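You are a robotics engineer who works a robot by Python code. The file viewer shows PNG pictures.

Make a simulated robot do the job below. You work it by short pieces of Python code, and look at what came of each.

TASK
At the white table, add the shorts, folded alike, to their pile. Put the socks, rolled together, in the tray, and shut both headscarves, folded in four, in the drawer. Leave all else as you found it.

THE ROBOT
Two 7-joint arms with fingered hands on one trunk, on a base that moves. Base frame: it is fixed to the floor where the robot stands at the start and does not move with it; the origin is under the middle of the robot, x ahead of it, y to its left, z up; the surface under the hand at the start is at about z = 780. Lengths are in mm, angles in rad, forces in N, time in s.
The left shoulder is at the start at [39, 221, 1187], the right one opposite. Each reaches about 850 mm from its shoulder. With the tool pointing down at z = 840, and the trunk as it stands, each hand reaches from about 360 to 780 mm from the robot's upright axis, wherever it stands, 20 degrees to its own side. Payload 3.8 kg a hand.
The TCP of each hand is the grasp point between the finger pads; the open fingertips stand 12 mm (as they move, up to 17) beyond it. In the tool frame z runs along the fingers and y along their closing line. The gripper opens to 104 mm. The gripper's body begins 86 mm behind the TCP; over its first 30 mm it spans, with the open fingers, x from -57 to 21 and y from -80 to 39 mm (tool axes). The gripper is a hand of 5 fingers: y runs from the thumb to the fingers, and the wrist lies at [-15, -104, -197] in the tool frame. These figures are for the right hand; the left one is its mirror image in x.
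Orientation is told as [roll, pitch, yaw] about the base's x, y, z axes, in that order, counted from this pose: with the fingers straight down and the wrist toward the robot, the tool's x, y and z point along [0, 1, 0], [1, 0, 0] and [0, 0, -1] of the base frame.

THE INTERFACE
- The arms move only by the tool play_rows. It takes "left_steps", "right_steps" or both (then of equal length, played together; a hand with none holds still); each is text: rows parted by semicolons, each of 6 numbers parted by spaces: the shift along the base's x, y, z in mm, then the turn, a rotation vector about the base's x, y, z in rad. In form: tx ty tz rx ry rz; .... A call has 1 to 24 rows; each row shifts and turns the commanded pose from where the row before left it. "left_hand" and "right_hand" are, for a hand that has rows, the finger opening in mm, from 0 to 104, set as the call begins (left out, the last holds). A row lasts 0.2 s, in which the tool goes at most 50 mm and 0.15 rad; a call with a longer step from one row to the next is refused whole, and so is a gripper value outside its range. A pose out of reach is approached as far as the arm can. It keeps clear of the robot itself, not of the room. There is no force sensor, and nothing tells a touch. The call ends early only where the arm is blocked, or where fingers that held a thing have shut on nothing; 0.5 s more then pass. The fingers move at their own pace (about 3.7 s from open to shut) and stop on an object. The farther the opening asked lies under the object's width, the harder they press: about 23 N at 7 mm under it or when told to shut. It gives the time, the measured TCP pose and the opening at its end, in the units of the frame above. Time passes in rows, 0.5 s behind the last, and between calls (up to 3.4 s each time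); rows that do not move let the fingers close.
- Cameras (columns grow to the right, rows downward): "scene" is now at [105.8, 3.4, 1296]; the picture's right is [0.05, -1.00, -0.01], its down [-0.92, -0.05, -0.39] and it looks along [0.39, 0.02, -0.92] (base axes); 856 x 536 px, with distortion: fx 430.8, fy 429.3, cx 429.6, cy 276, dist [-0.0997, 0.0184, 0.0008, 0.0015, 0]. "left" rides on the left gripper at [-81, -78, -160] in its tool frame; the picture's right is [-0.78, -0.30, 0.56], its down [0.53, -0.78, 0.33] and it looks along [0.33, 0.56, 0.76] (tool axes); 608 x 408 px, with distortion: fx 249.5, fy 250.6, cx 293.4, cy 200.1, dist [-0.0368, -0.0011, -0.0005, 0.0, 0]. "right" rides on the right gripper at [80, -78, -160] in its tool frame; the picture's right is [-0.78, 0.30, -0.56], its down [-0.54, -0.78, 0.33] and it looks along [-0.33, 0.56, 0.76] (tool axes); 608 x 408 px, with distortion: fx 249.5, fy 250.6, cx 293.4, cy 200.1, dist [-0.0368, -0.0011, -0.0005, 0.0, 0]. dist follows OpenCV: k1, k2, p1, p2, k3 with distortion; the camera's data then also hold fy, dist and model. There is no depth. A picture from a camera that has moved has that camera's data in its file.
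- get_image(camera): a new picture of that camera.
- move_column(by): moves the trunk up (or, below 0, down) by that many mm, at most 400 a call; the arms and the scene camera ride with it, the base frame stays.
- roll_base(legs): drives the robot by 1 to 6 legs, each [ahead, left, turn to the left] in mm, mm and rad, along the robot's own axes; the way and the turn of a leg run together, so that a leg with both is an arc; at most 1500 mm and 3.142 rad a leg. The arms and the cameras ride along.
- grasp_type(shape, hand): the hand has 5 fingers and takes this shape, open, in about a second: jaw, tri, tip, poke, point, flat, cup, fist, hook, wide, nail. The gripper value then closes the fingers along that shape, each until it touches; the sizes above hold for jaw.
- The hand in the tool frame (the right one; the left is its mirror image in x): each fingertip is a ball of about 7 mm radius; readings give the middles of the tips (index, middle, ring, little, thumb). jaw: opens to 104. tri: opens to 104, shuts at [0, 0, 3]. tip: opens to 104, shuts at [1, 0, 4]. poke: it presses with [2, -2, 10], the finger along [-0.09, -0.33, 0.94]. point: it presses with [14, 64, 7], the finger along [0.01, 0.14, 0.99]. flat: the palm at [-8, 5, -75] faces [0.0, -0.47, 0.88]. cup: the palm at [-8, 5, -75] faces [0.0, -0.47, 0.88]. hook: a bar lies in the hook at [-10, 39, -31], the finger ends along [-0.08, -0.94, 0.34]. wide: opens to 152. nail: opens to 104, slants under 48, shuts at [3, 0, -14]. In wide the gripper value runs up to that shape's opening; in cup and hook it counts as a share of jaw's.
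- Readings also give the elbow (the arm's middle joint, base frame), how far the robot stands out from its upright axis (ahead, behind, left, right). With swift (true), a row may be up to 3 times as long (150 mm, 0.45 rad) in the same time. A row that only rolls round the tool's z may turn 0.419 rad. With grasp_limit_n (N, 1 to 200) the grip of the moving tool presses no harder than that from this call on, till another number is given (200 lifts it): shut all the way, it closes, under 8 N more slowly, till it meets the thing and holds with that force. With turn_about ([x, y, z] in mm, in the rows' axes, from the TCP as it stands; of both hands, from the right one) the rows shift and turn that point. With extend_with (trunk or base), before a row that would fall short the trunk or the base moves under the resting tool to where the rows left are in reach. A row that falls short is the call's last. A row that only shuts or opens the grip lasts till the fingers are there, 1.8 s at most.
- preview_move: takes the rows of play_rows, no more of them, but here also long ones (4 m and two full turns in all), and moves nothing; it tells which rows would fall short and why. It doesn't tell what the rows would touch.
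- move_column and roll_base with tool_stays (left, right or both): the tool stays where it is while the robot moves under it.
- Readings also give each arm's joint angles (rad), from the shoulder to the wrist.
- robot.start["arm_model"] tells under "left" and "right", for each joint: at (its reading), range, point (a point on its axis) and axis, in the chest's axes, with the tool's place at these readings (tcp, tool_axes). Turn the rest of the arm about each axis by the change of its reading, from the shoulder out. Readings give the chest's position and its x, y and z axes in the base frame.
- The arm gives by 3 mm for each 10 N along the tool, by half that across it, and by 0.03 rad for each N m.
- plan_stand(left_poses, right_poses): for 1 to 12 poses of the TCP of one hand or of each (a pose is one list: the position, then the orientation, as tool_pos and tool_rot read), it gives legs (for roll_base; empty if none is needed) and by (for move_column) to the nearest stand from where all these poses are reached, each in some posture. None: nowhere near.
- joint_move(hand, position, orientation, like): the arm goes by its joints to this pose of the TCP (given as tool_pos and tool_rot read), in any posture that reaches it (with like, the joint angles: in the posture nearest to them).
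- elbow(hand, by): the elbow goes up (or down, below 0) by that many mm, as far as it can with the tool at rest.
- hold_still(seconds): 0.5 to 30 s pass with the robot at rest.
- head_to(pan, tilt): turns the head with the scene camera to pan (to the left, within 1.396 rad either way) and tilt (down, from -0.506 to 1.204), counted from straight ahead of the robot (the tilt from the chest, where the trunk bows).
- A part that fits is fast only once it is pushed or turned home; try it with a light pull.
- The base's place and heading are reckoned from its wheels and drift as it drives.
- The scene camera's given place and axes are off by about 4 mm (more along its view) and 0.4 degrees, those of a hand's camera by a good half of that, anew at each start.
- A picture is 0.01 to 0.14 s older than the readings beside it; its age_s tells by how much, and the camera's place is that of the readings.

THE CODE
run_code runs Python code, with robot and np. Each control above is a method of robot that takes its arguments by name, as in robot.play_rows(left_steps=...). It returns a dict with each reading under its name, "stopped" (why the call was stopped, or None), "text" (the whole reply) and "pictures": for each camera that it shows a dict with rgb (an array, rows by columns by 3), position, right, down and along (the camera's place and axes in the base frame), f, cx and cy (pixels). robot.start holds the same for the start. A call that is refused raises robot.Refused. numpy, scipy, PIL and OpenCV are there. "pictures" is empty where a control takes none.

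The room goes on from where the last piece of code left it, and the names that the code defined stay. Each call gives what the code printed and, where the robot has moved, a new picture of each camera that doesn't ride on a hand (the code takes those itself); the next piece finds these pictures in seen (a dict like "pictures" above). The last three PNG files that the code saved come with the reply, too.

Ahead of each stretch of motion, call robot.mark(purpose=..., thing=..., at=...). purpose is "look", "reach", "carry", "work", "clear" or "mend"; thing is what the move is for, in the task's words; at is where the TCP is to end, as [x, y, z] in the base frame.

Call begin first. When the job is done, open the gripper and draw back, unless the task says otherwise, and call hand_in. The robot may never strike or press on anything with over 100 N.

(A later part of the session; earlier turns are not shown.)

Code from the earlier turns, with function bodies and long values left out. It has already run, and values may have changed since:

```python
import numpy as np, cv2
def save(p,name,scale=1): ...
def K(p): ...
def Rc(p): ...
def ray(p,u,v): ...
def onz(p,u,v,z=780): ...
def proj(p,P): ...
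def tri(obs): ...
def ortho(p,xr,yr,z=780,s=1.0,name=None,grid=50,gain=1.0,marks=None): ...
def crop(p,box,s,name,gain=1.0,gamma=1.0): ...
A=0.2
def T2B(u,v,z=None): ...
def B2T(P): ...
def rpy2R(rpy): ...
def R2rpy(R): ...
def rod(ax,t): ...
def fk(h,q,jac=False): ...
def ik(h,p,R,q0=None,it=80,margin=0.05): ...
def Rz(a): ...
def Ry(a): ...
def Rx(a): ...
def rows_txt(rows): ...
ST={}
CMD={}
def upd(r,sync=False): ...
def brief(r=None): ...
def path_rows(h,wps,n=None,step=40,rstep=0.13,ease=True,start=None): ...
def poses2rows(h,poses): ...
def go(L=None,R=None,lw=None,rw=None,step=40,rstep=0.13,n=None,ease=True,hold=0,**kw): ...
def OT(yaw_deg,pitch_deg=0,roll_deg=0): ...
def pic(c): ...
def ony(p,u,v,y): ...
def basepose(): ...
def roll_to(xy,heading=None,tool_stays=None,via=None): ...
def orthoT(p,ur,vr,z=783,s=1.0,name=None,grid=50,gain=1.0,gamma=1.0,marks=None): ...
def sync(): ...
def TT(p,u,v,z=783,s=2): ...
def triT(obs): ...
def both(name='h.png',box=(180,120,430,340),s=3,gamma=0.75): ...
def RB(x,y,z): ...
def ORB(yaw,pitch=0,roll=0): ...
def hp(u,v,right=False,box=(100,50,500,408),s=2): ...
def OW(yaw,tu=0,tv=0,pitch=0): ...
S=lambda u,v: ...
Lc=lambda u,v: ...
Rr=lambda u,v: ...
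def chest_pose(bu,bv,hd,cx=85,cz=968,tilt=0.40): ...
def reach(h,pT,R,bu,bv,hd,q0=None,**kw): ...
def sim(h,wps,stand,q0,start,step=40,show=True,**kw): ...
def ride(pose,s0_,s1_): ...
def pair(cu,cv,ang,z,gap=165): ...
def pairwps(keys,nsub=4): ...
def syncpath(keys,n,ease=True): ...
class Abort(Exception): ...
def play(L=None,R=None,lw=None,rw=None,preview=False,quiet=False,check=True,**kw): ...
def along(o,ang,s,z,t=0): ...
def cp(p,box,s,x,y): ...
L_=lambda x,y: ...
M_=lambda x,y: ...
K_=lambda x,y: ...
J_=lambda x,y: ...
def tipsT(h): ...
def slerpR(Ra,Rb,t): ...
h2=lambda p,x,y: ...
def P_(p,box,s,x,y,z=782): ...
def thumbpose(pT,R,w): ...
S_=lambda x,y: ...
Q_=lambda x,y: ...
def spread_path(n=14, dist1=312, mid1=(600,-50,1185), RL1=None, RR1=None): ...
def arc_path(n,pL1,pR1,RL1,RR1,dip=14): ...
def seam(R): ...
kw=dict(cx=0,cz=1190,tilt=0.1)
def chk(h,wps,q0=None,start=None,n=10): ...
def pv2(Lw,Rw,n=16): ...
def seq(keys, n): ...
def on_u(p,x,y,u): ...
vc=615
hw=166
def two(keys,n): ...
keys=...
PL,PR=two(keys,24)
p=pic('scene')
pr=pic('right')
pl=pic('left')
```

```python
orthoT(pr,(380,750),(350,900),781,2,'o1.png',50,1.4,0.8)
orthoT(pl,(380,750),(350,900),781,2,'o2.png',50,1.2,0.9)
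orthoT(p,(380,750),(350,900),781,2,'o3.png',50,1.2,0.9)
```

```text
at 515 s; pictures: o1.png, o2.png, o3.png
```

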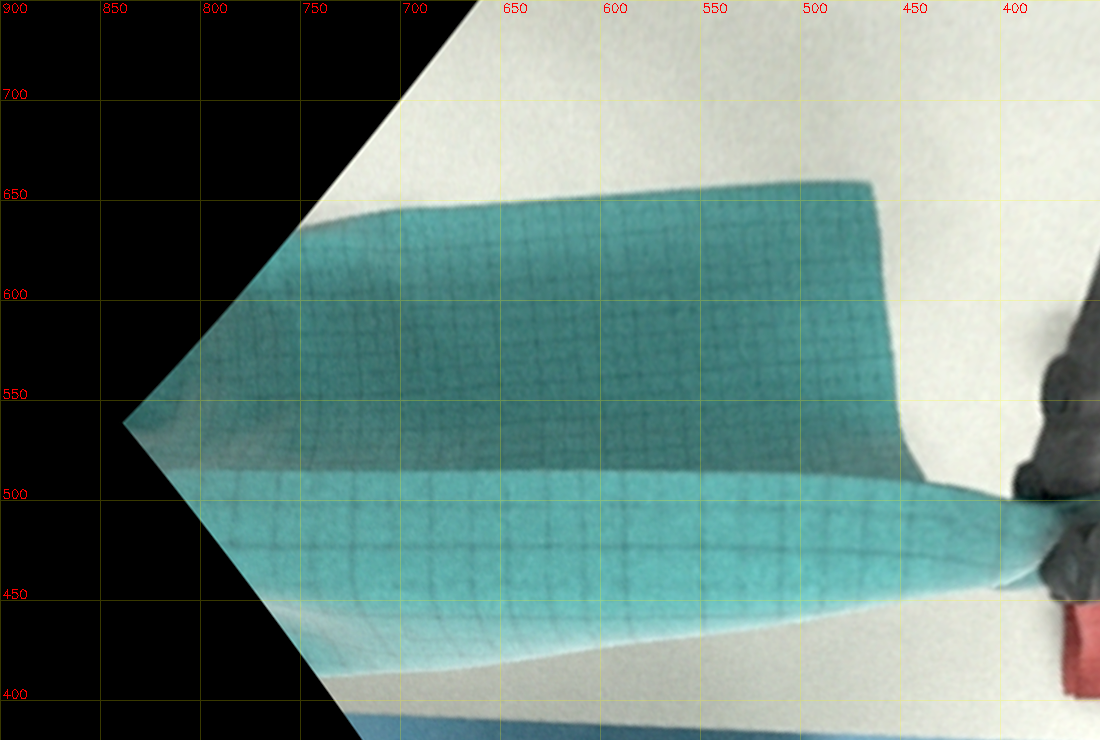

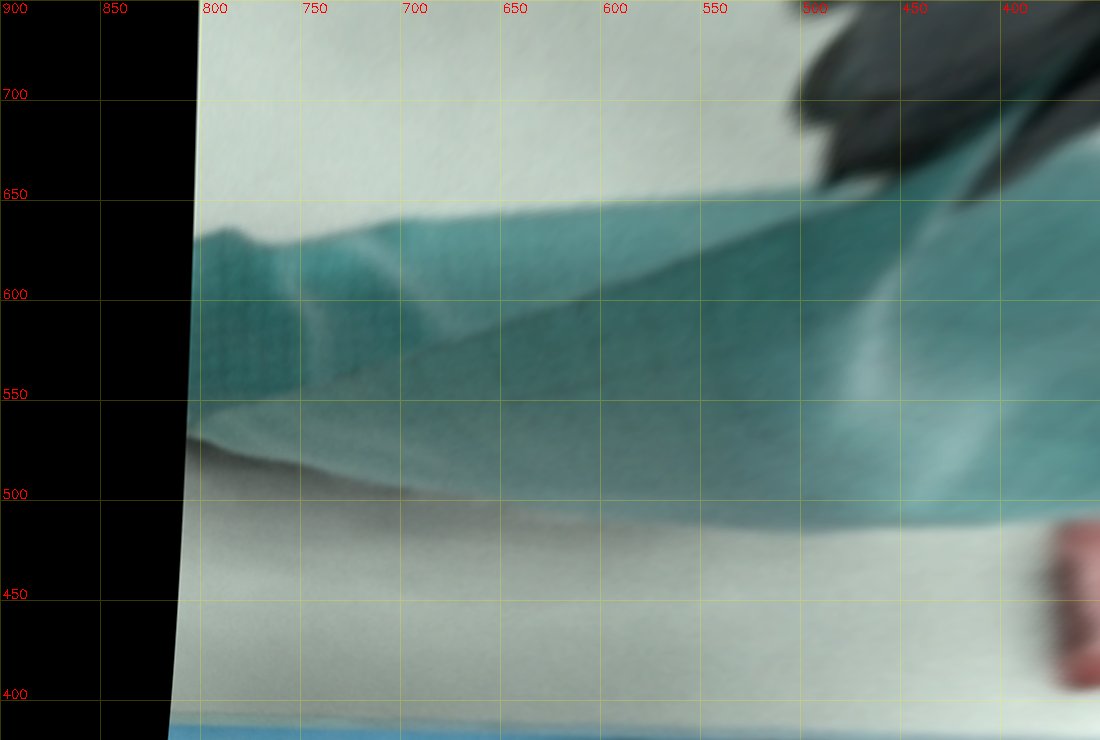

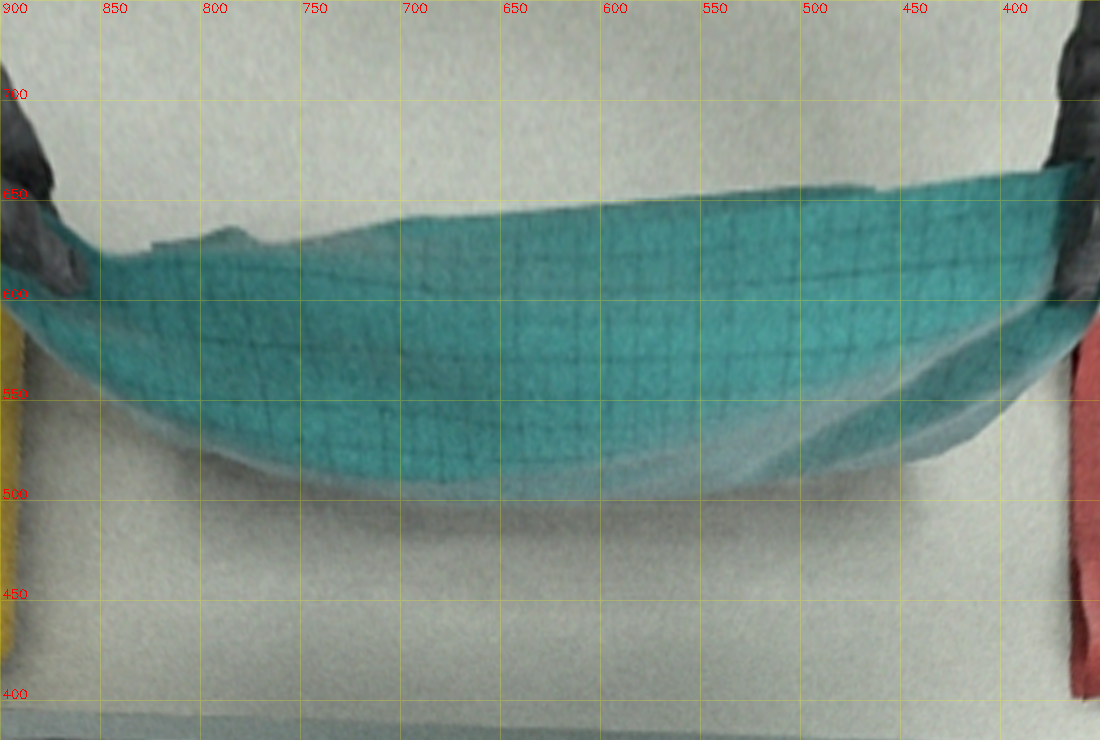

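```python
kL=[(0,(445,781,980),(-80,35,0)),(0.22,(446,795,943),(-78,32,0)),(0.6,(522,803,882),(-74,24,0)),(1,(592,809,820),(-72,15,0))]
kR=[(0,(445,449,980),(0,-18,0)),(0.22,(469,465,945),(3,-18,0)),(0.6,(546,472,886),(5,-18,0)),(1,(616,478.5,826),(5,-18,0))]
PL=seq(kL,14); PR=seq(kR,14)
print([round(np.linalg.norm(a[0]-b[0])) for a,b in zip(PL,PR)])
robot.mark(purpose='work',thing='teal headscarf',at=[float(x) for x in T2B(630,480,805)])
play(PL,PR)
p=pic('scene'); pr=pic('right'); pl=pic('left')
crop(p,(230,130,630,350),3,'s.png',1.2,0.9); save(pr,'r.png',1.7); save(pl,'l.png',1.7)
```

```text
[331, 331, 331, 331, 332, 332, 332, 332, 332, 332, 332, 332, 332, 331]
left pos [419.4 909.6 820.1] T [591.7 808.1 820.1] rot [-0.002, -0.265, -1.058] w 0.0 err [-0.1 -0.9  0.1] elbow [35.8, 1040.1, 1054.0]
right pos [507.7 591.2 825.9] T [615.  478.6 825.9] rot [-0.002, 0.318, 0.283] w 0.0 err [-1.  -0.1 -0.1] elbow [275.8, 344.9, 1187.1]
t 518.4 base [-92.4, 592.7, 0.193] chest [-95.8, 591.4, 1189.8] stopped None
at 518 s; pictures: scene, s.png, r.png, l.png
```

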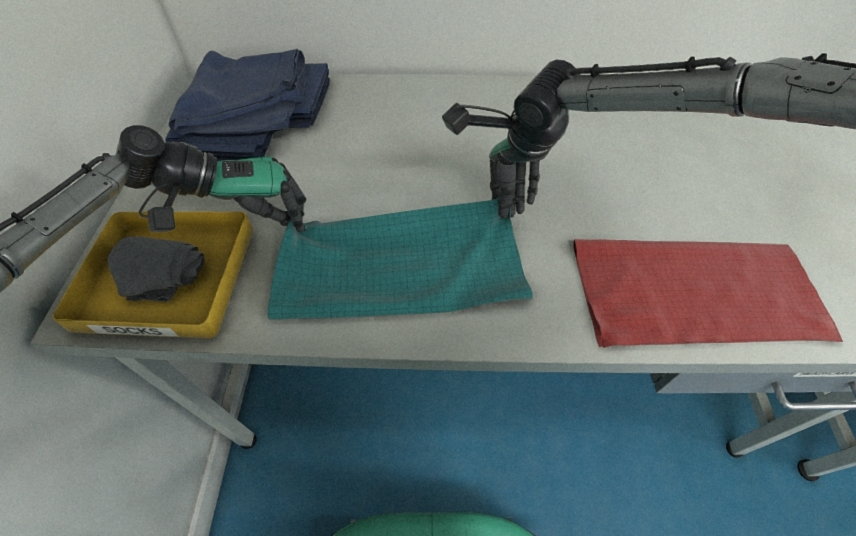

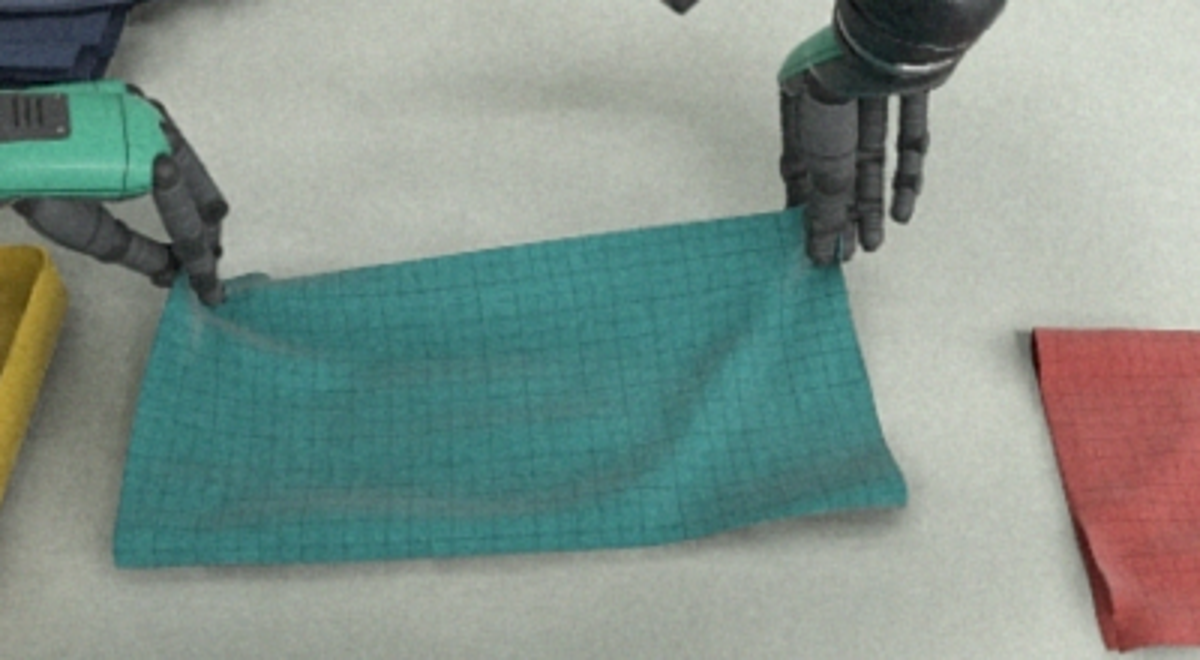

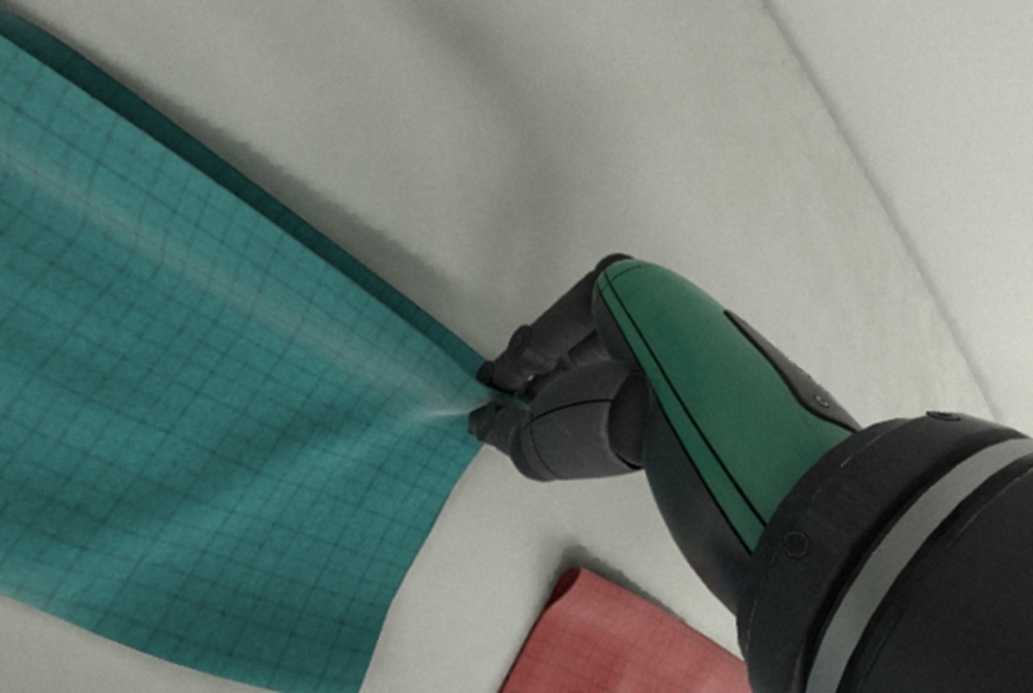

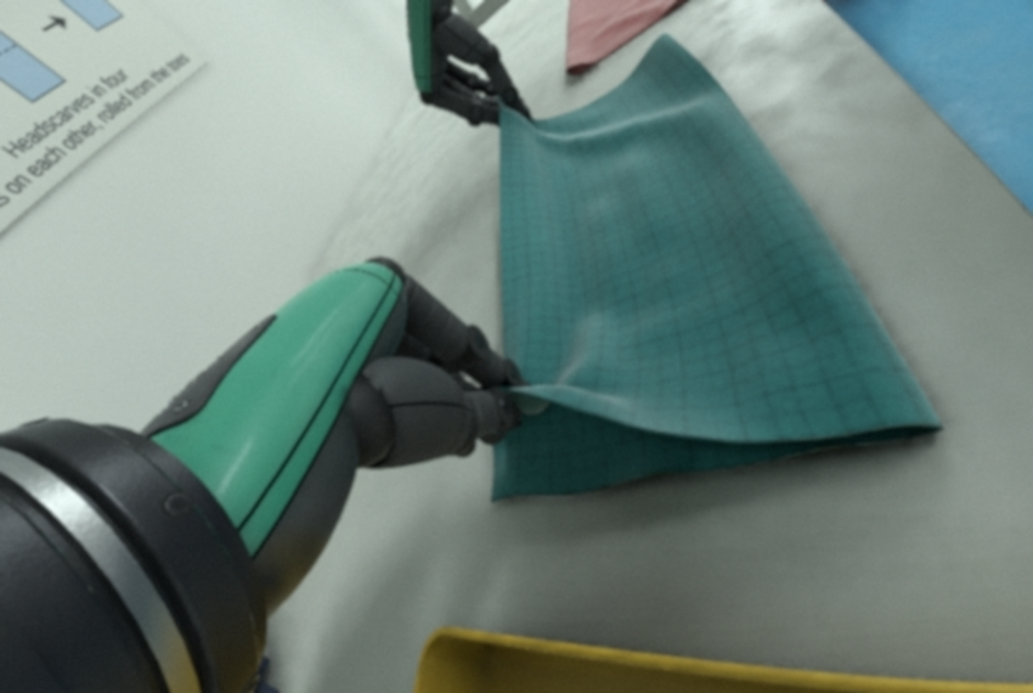

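```python
orthoT(pr,(400,720),(380,880),781,2.2,'o1.png',50,1.5,0.8)
orthoT(pl,(400,720),(380,880),781,2.2,'o2.png',50,1.4,0.8)
orthoT(p,(400,720),(380,880),781,2.2,'o3.png',50,1.2,0.9)
print(tipsT('left'),tipsT('right'))
```

```text
[[587.6 797.6 816.3]
 [604.1 811.3 816.1]
 [617.  817.2 820. ]
 [631.2 822.4 832.3]
 [593.4 804.9 819.4]] [[617.9 486.8 819.6]
 [613.2 466.9 823.9]
 [617.7 451.9 825.4]
 [624.4 436.  837.5]
 [611.2 479.6 824.9]]
at 518 s; pictures: o1.png, o2.png, o3.png
```

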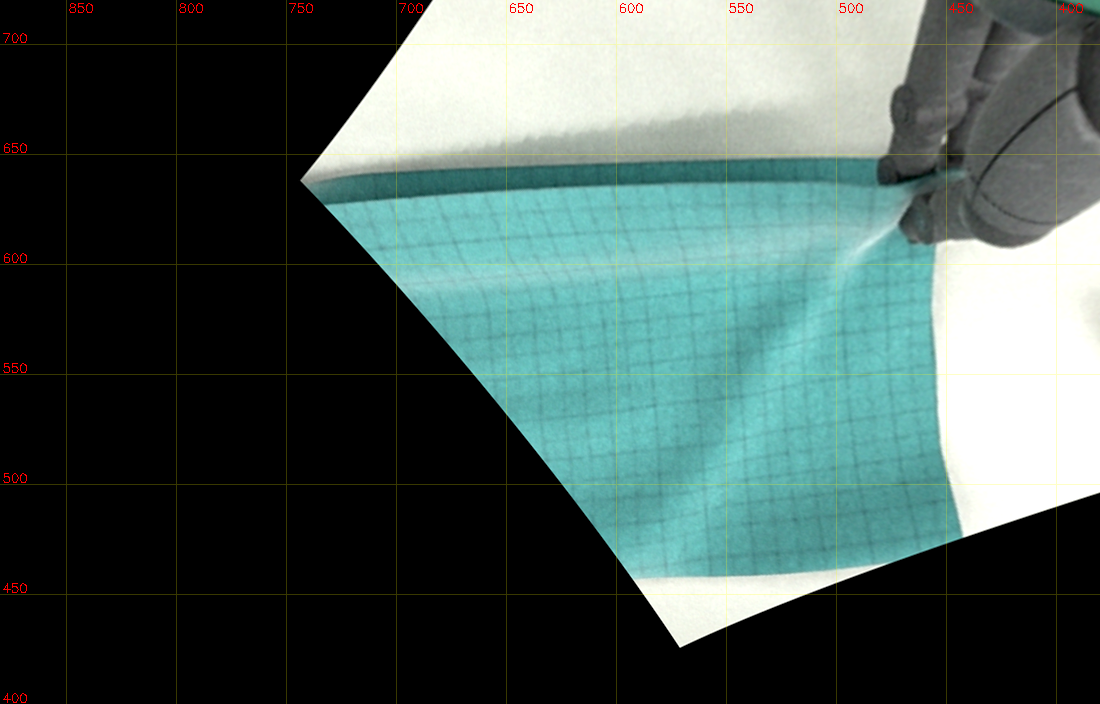

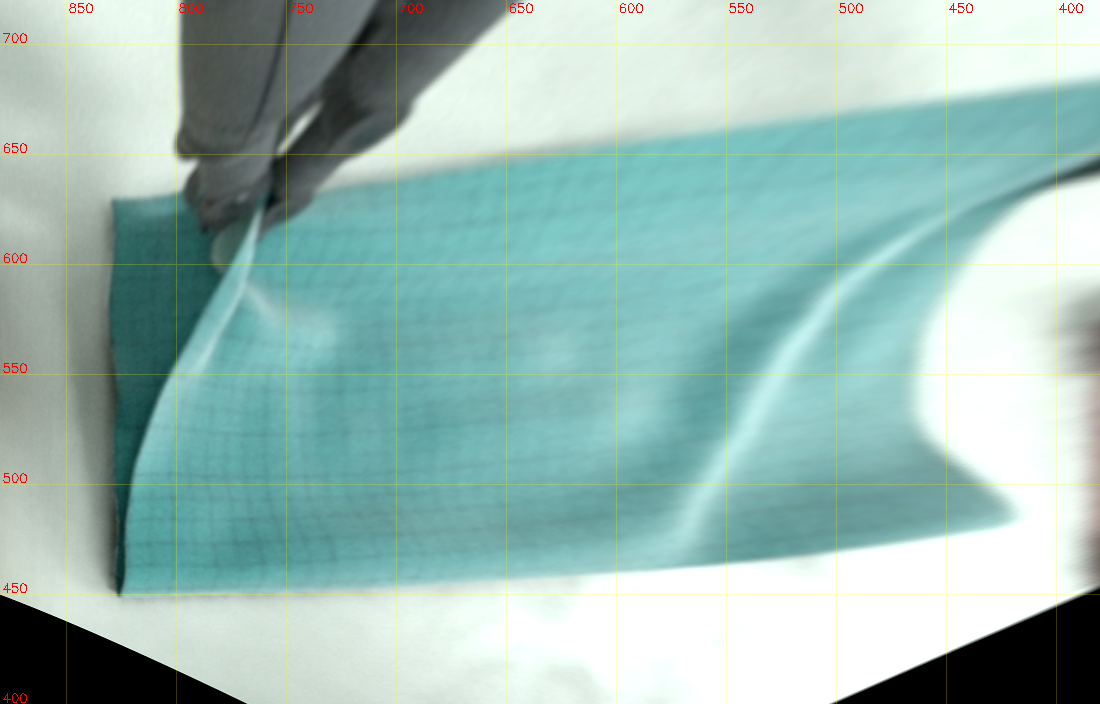

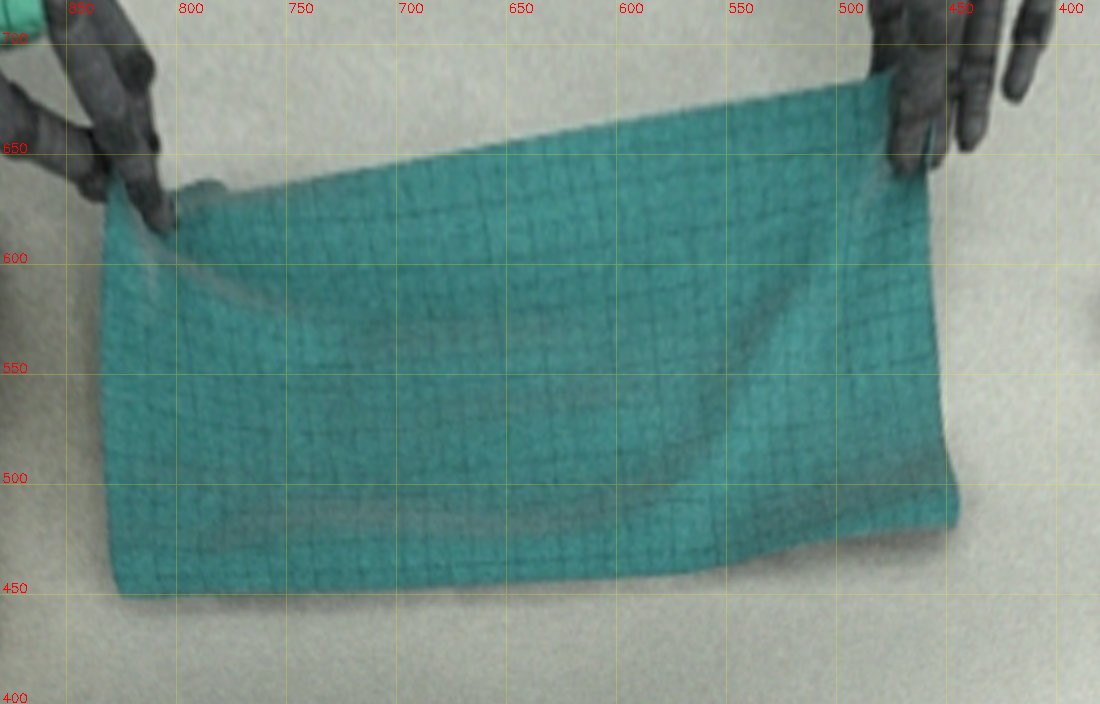

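```python
go(L=[(T2B(605,811,798),OT(-72,12,0))],R=[(T2B(622,479,807),OT(4,-18,0))],n=4,quiet=True)
play([CMD['left']],[CMD['right']],lw=30,rw=30)
p=pic('scene'); pr=pic('right'); pl=pic('left')
crop(p,(230,130,630,350),3,'s.png',1.2,0.9); crop(pr,(180,140,420,340),4.5,'r.png',1.5,0.8); crop(pl,(190,140,430,340),4.5,'l.png',1.5,0.8)
print(tipsT('left'),tipsT('right'))
```

```text
left pos [431.9 914.4 798. ] T [605.  810.4 798. ] rot [0.0, -0.211, -1.058] w 30.8 err [ 0.1 -0.6  0. ] elbow [56.2, 1025.2, 1049.9]
right pos [514.2 593.1 807. ] T [621.8 479.1 807. ] rot [-0.002, 0.317, 0.272] w 30.8 err [-0.2  0.1  0. ] elbow [277.2, 354.9, 1171.8]
t 521.0 base [-92.4, 592.7, 0.193] chest [-95.8, 591.4, 1189.8] stopped None
[[606.  787.  799.6]
 [622.2 791.8 798.7]
 [637.7 797.6 802.6]
 [651.9 803.1 815. ]
 [597.7 831.9 789.9]] [[640.5 487.2 795.7]
 [642.6 470.1 796.2]
 [644.5 452.7 799.3]
 [652.5 437.9 810.9]
 [599.1 477.5 811.2]]
at 521 s; pictures: scene, s.png, r.png, l.png
```

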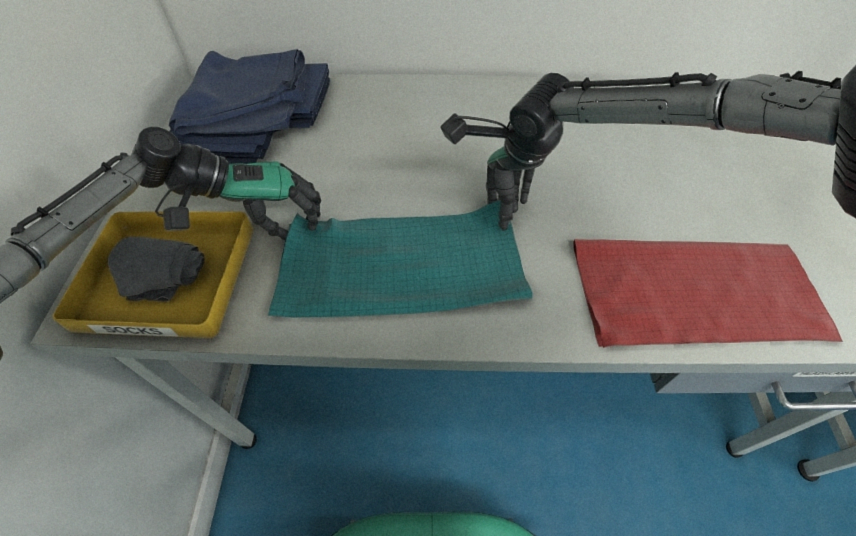

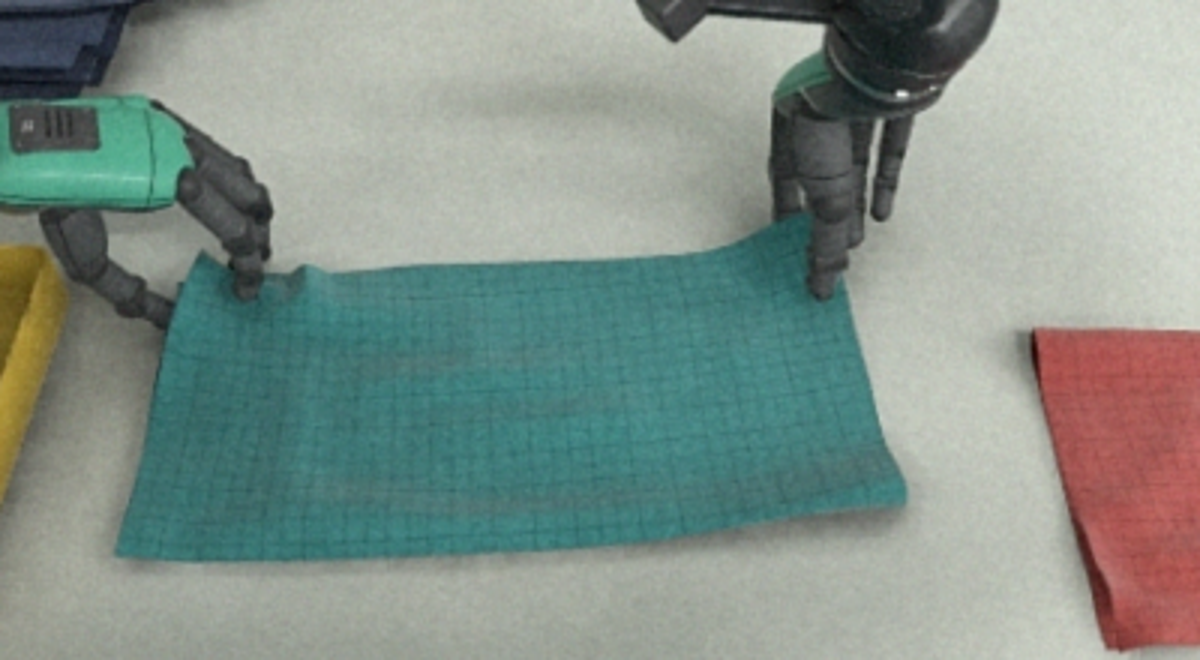

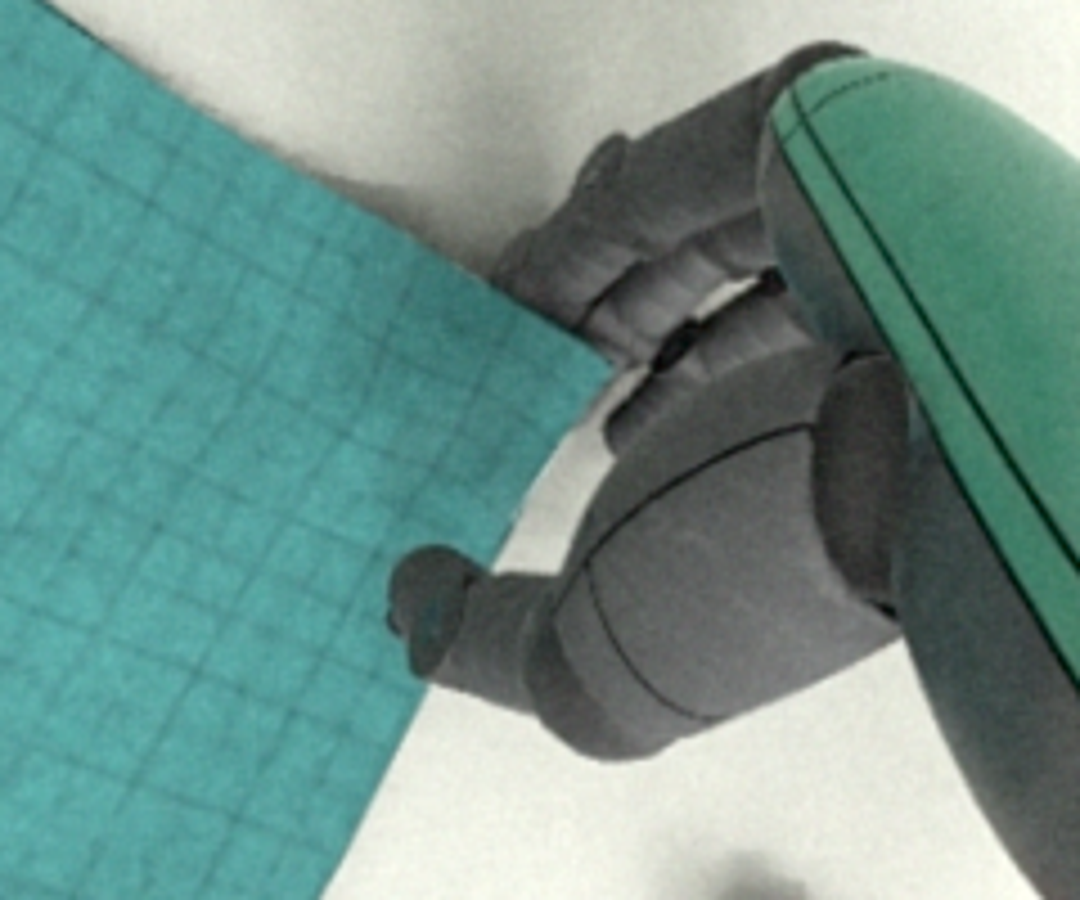

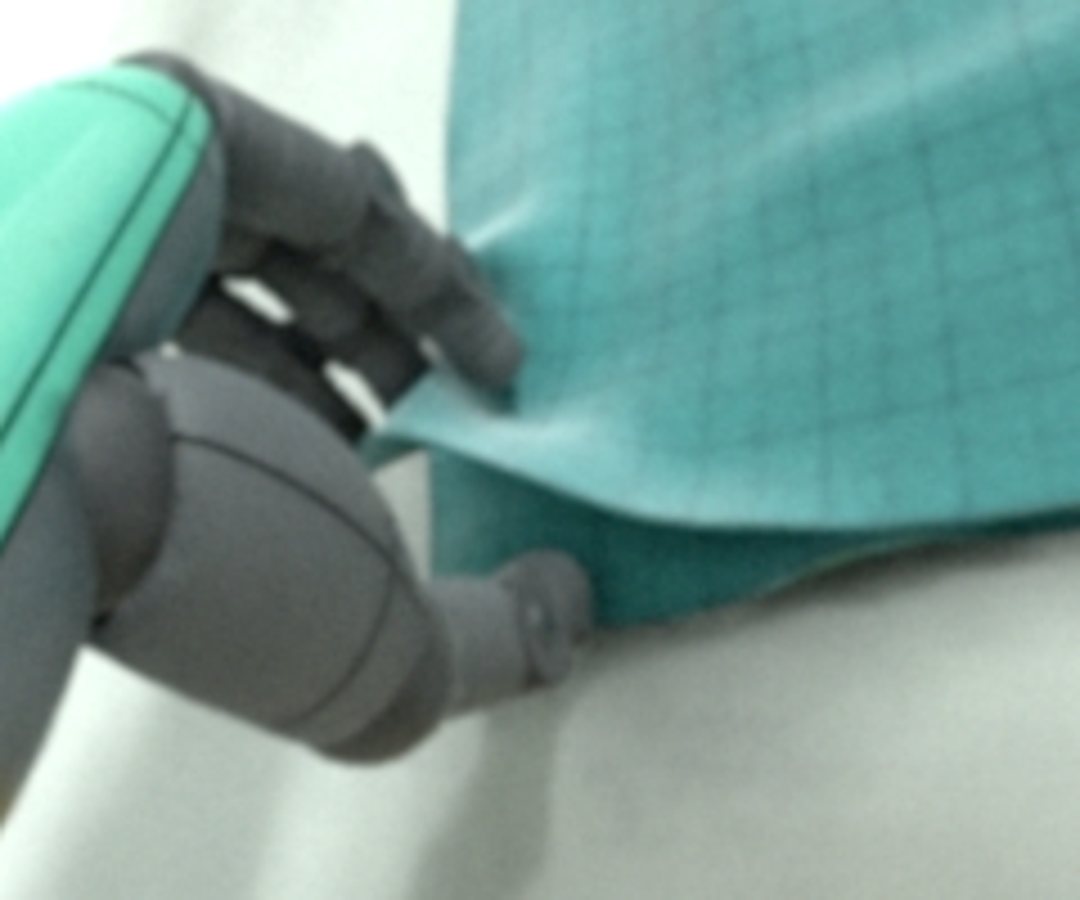

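```python
robot.mark(purpose='clear',thing='teal headscarf',at=[float(x) for x in T2B(640,430,900)])
go(L=[(T2B(609,830,799),OT(-72,10,0)),(T2B(610,846,806),OT(-72,10,0)),(T2B(590,850,900),OT(-75,10,0))],
   R=[(T2B(640,477,808),OT(4,-15,0)),(T2B(662,473,812),OT(4,-10,0)),(T2B(640,420,910),OT(0,-5,0))],n=10)
p=pic('scene'); pr=pic('right'); pl=pic('left')
orthoT(p,(380,720),(350,900),781,2,'o3.png',50,1.2,0.9); save(pr,'r.png',1.5); save(pl,'l.png',1.5)
```

```text
left pos [409.9 950.3 900.6] T [590.5 849.9 900.6] rot [0.0, -0.174, -1.105] w 31.1 err [0.5 0.  0.6] elbow [33.0, 1061.0, 1094.1]
right pos [542.8 539.3 910.1] T [639.1 420.7 910.1] rot [0.0, 0.087, 0.197] w 30.8 err [-1.   0.5  0.1] elbow [254.9, 276.2, 1228.0]
t 523.5 base [-92.4, 592.7, 0.193] chest [-95.8, 591.5, 1189.8] stopped None
at 524 s; pictures: scene, o3.png, r.png, l.png
```

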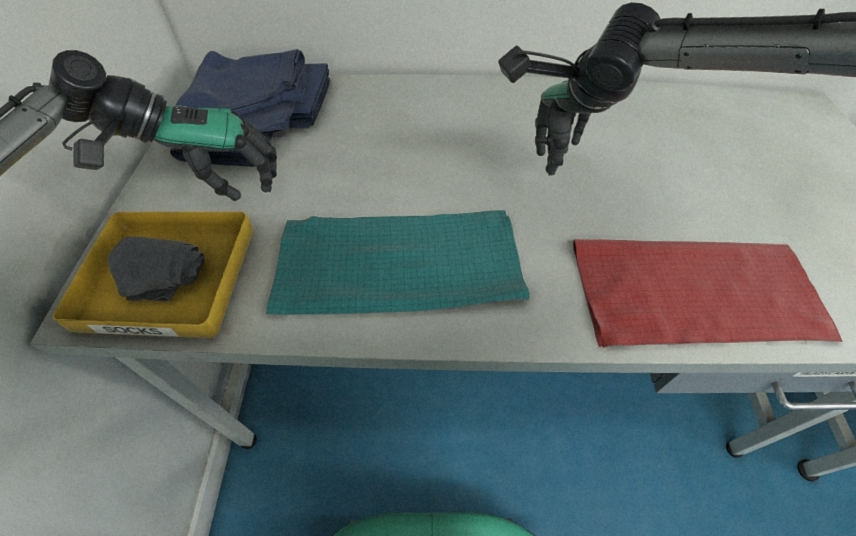

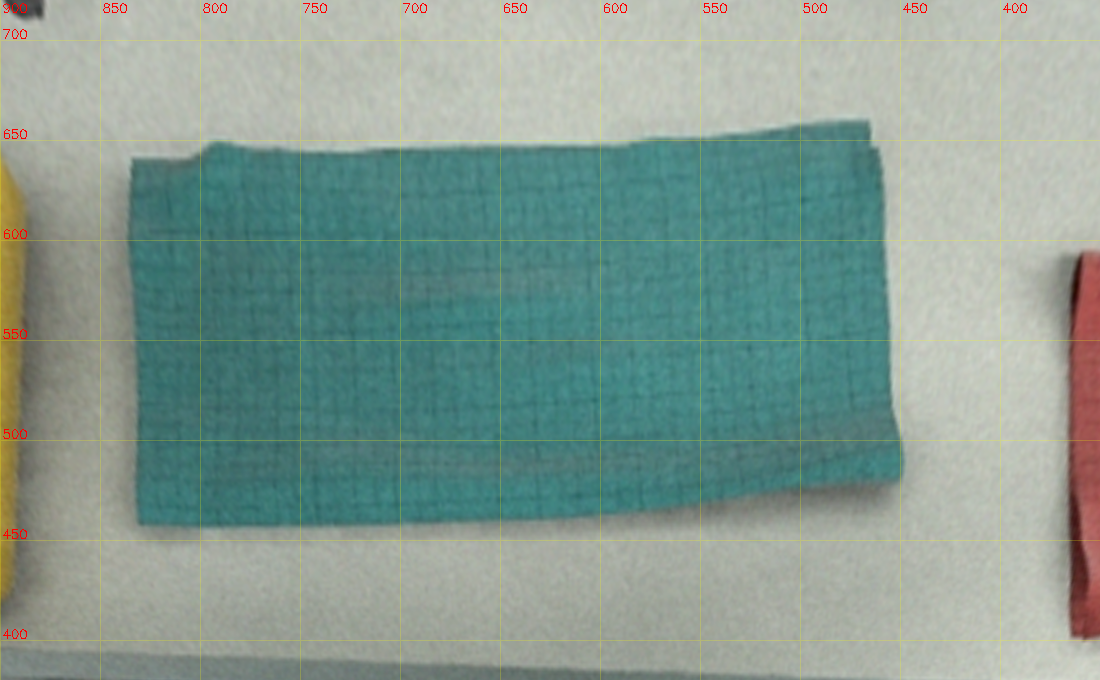

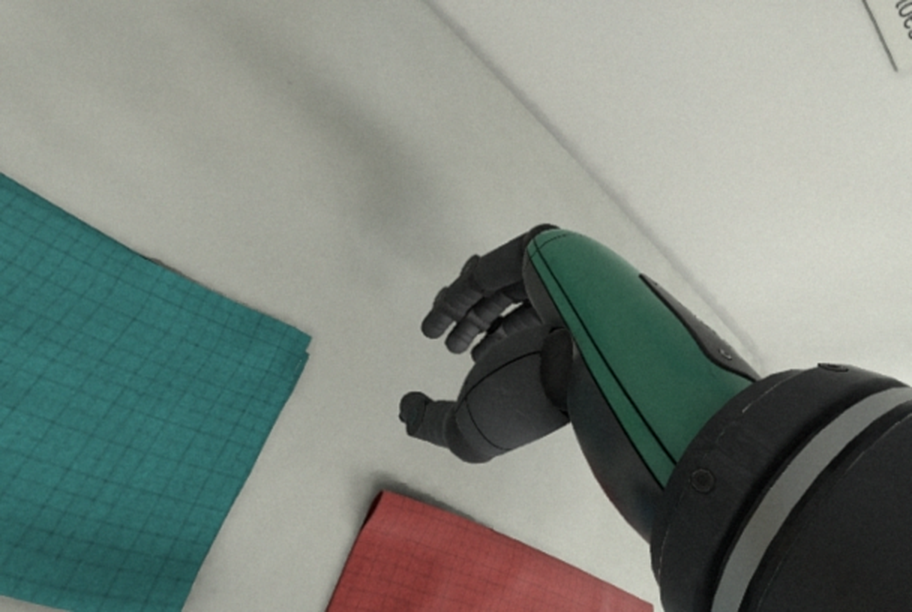

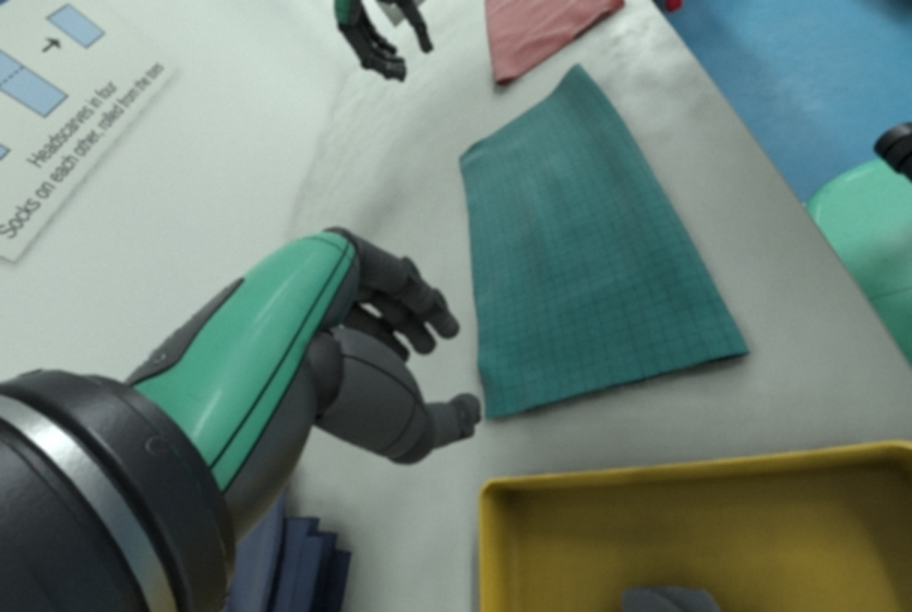

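```python
p_old=p
robot.mark(purpose='look',thing='drawer',at=[float(x) for x in CMD['right'][0]])
r=robot.head_to(pan=-0.95,tilt=0.85); upd(r)
p=pic('scene'); save(p,'s.png',1.6)
crop(p_old,(640,350,856,440),5,'a.png',1.3,0.8)
```

```text
at 525 s; pictures: scene, s.png, a.png
```

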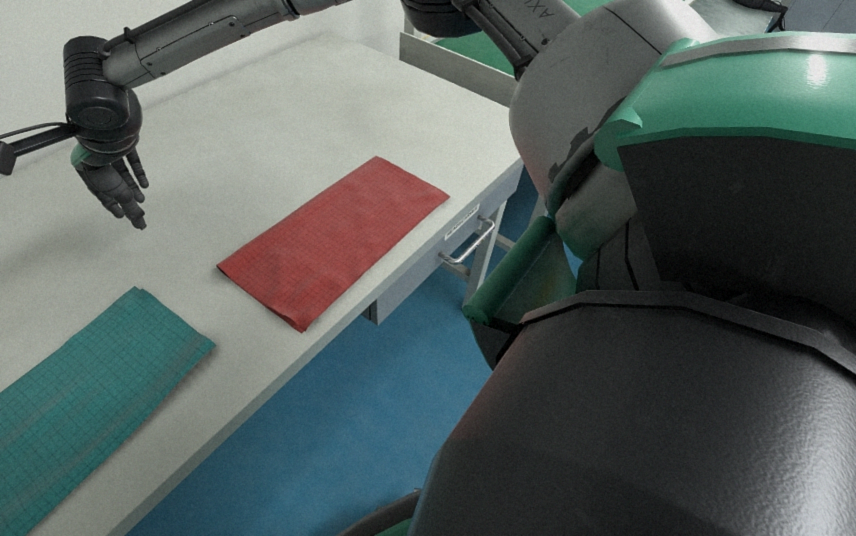

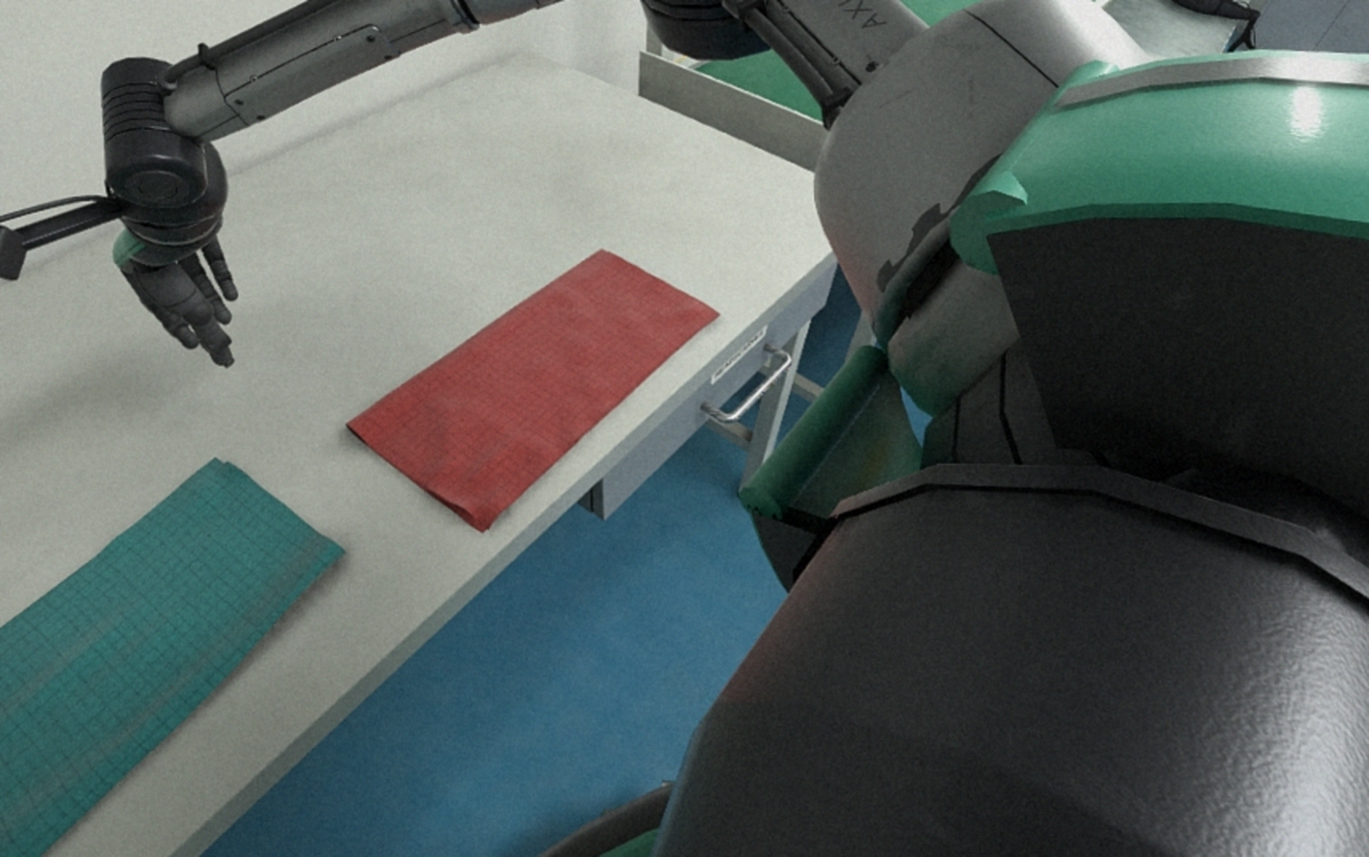

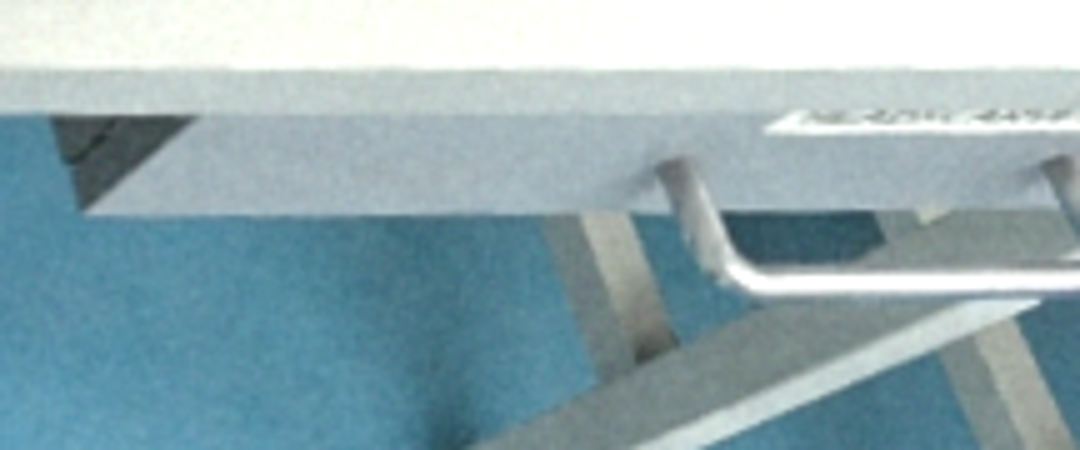

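```python
b1=(350,180); crop(p,b1+(530,335),6,'a.png',1.3,0.8)
print(B2T(p['position']),B2T(p_old['position']))
```

```text
[ 111.86262576  533.71509531 1312.2       ] [ 145.25160888  597.75832919 1308.9       ]
at 525 s; pictures: a.png
```

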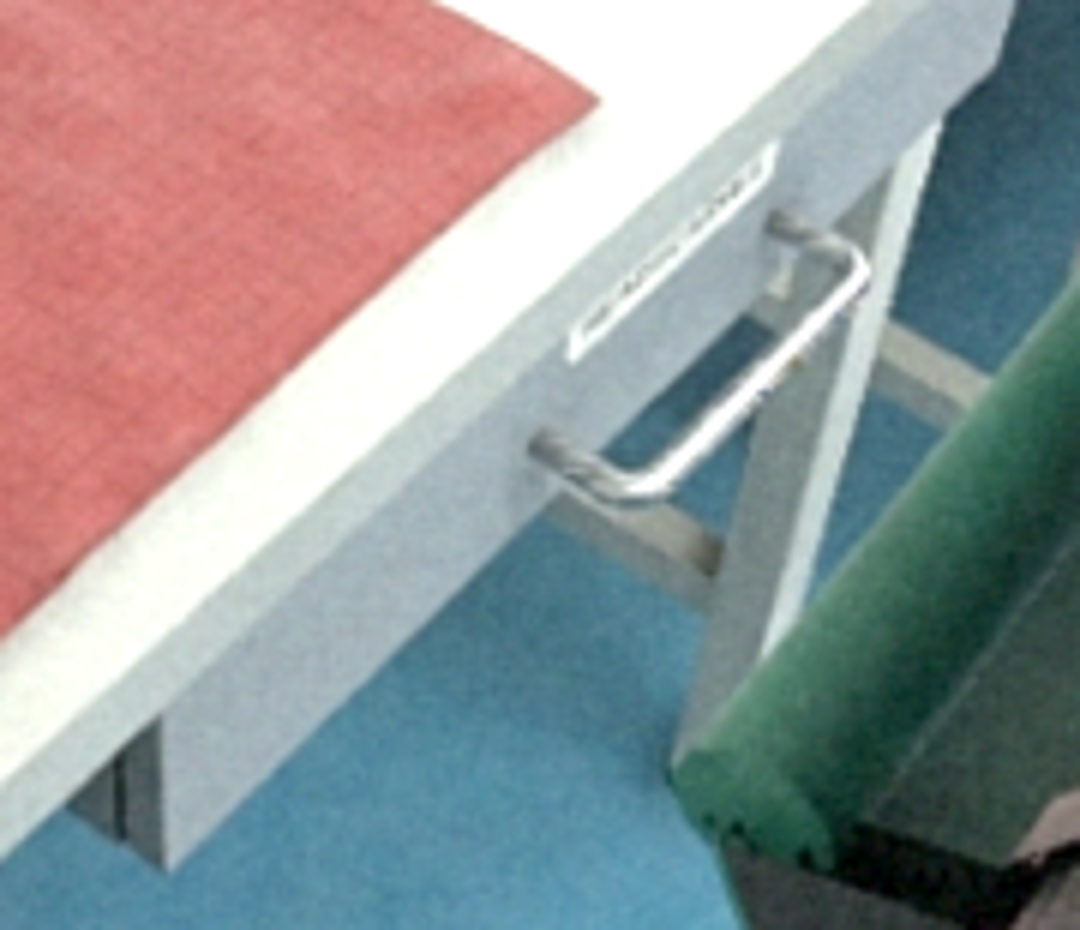

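```python
b0=(640,350)
print('post L',triT([cp(p,b1,6,540,443),cp(p_old,b0,5,672,166)]))
print('post R',triT([cp(p,b1,6,778,222),cp(p_old,b0,5,1058,163)]))
print('front corner',triT([cp(p,b1,6,167,875),cp(p_old,b0,5,85,213)]))
for z in (680,690,700,710):
    print(z,[np.round(P_(p,b1,6,x,y,z))[:2] for x,y in [(540,443),(778,222),(660,480),(760,375),(855,278)]])
print('edge',[np.round(P_(p,b1,6,x,y,780))[:2] for x,y in [(0,778),(430,392),(865,0)]])
for z in (640,650): print(z,[np.round(P_(p,b1,6,x,y,z))[:2] for x,y in [(167,875),(995,72),(125,840),(65,808)]])
```

```text
post L (array([380.2,  30.8, 667. ]), array([1.9, 1.9]))
post R (array([ 376.2, -118. ,  662. ]), array([2.6, 2.6]))
front corner (array([381.9, 223.4, 638.8]), array([2.5, 2.5]))
680 [array([373.,  42.]), array([366., -98.]), array([334.,  30.]), array([333., -30.]), array([331., -92.])]
690 [array([369.,  50.]), array([362., -88.]), array([330.,  38.]), array([329., -21.]), array([327., -82.])]
700 [array([365.,  58.]), array([358., -78.]), array([327.,  46.]), array([326., -12.]), array([324., -72.])]
710 [array([360.,  66.]), array([354., -68.]), array([323.,  54.]), array([322.,  -3.]), array([320., -62.])]
edge [array([373., 293.]), array([366., 124.]), array([ 358., -107.])]
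640 [array([379., 225.]), array([ 360., -271.]), array([397., 224.]), array([418., 226.])]
650 [array([375., 230.]), array([ 356., -259.]), array([393., 228.]), array([414., 231.])]
at 525 s; pictures: none, as the robot has not moved
```

```python
def best(h,pT,R,st,tries=12):
    rng=np.random.default_rng(0); lim=np.array(robot.start['arm_model'][h]['range']); out=[]
    seeds=[np.array(ST[h+'_joint angles']),np.array([0.6,0.5,-0.6,1.4,0.8,-0.5,0.]),np.array([0.6,0.5,-0.6,1.4,1.5,-1.0,-1.5])]+[lim[:,0]+(lim[:,1]-lim[:,0])*rng.uniform(.25,.75,7) for _ in range(tries)]
    for q0 in seeds:
        q,e,W=reach(h,pT,R,st[0],st[1],A+np.radians(st[2]),q0=q0,**kw)
        if e<1.5: out.append((np.minimum(q-lim[:,0],lim[:,1]-q).min(),q,W))
    if not out: return None
    m,q,W=max(out,key=lambda t:t[0]); return round(m,2),q.round(2).tolist(),W[3].round().tolist(),round(np.linalg.norm(W[5]-W[1]))
for st in [(60,450,-25),(40,440,-30),(60,420,-20)]:
    print(st)
    print(' handle0',best('right',(333,-30,682),OT(0,35,0),st,3))
    print(' handle1',best('right',(53,-20,682),OT(0,35,0),st,3))
    print(' redL',best('left',(570,175,786),OT(-90,5,0),st,3))
    print(' redR',best('right',(420,172,790),OT(90,5,0),st,3))
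    print(' dropL',best('left',(320,70,675),OT(-90,5,0),st,3))
    print(' dropR',best('right',(170,70,675),OT(90,5,0),st,3))
```

```text
(60, 450, -25)
 handle0 (np.float64(0.86), [0.04, 1.41, -1.4, 1.53, 1.6, 1.15, -0.13], [98.0, -55.0, 1111.0], 488)
 handle1 (np.float64(0.2), [-0.95, 0.06, 0.8, 1.24, -0.56, 1.27, 0.82], [-143.0, 190.0, 1025.0], 539)
 redL None
 redR (np.float64(0.72), [0.34, 1.29, -0.67, 1.79, 1.97, -1.05, -1.5], [143.0, -47.0, 1095.0], 434)
 dropL None
 dropR (np.float64(0.73), [0.45, 1.65, -1.66, 1.78, -0.35, 0.65, 0.45], [97.0, -65.0, 1179.0], 437)
(40, 440, -30)
 handle0 (np.float64(0.91), [0.06, 1.4, -1.36, 1.55, 1.61, 1.09, -0.17], [80.0, -64.0, 1108.0], 484)
 handle1 (np.float64(0.18), [-0.97, 0.05, 0.76, 1.32, 2.6, -1.2, -2.32], [-166.0, 185.0, 1028.0], 526)
 redL None
 redR (np.float64(0.77), [0.43, 1.21, -0.72, 1.74, 1.92, -1.09, -1.46], [138.0, -48.0, 1079.0], 446)
 dropL None
 dropR (np.float64(0.72), [0.49, 1.63, -1.64, 1.79, -0.42, 0.64, 0.56], [80.0, -75.0, 1174.0], 435)
(60, 420, -20)
 handle0 (np.float64(0.85), [0.03, 1.4, -1.39, 1.62, 1.63, 1.15, -0.23], [98.0, -84.0, 1109.0], 472)
 handle1 (np.float64(0.18), [-0.97, -0.03, 0.81, 1.32, 2.54, -1.26, -2.33], [-148.0, 186.0, 1028.0], 526)
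 redL None
 redR (np.float64(0.67), [0.38, 1.25, -0.72, 1.85, 1.91, -1.02, -1.41], [150.0, -73.0, 1087.0], 422)
 dropL None
 dropR (np.float64(0.65), [0.42, 1.64, -1.63, 1.86, -0.38, 0.56, 0.5], [99.0, -95.0, 1177.0], 418)
at 525 s; pictures: none, as the robot has not moved
```

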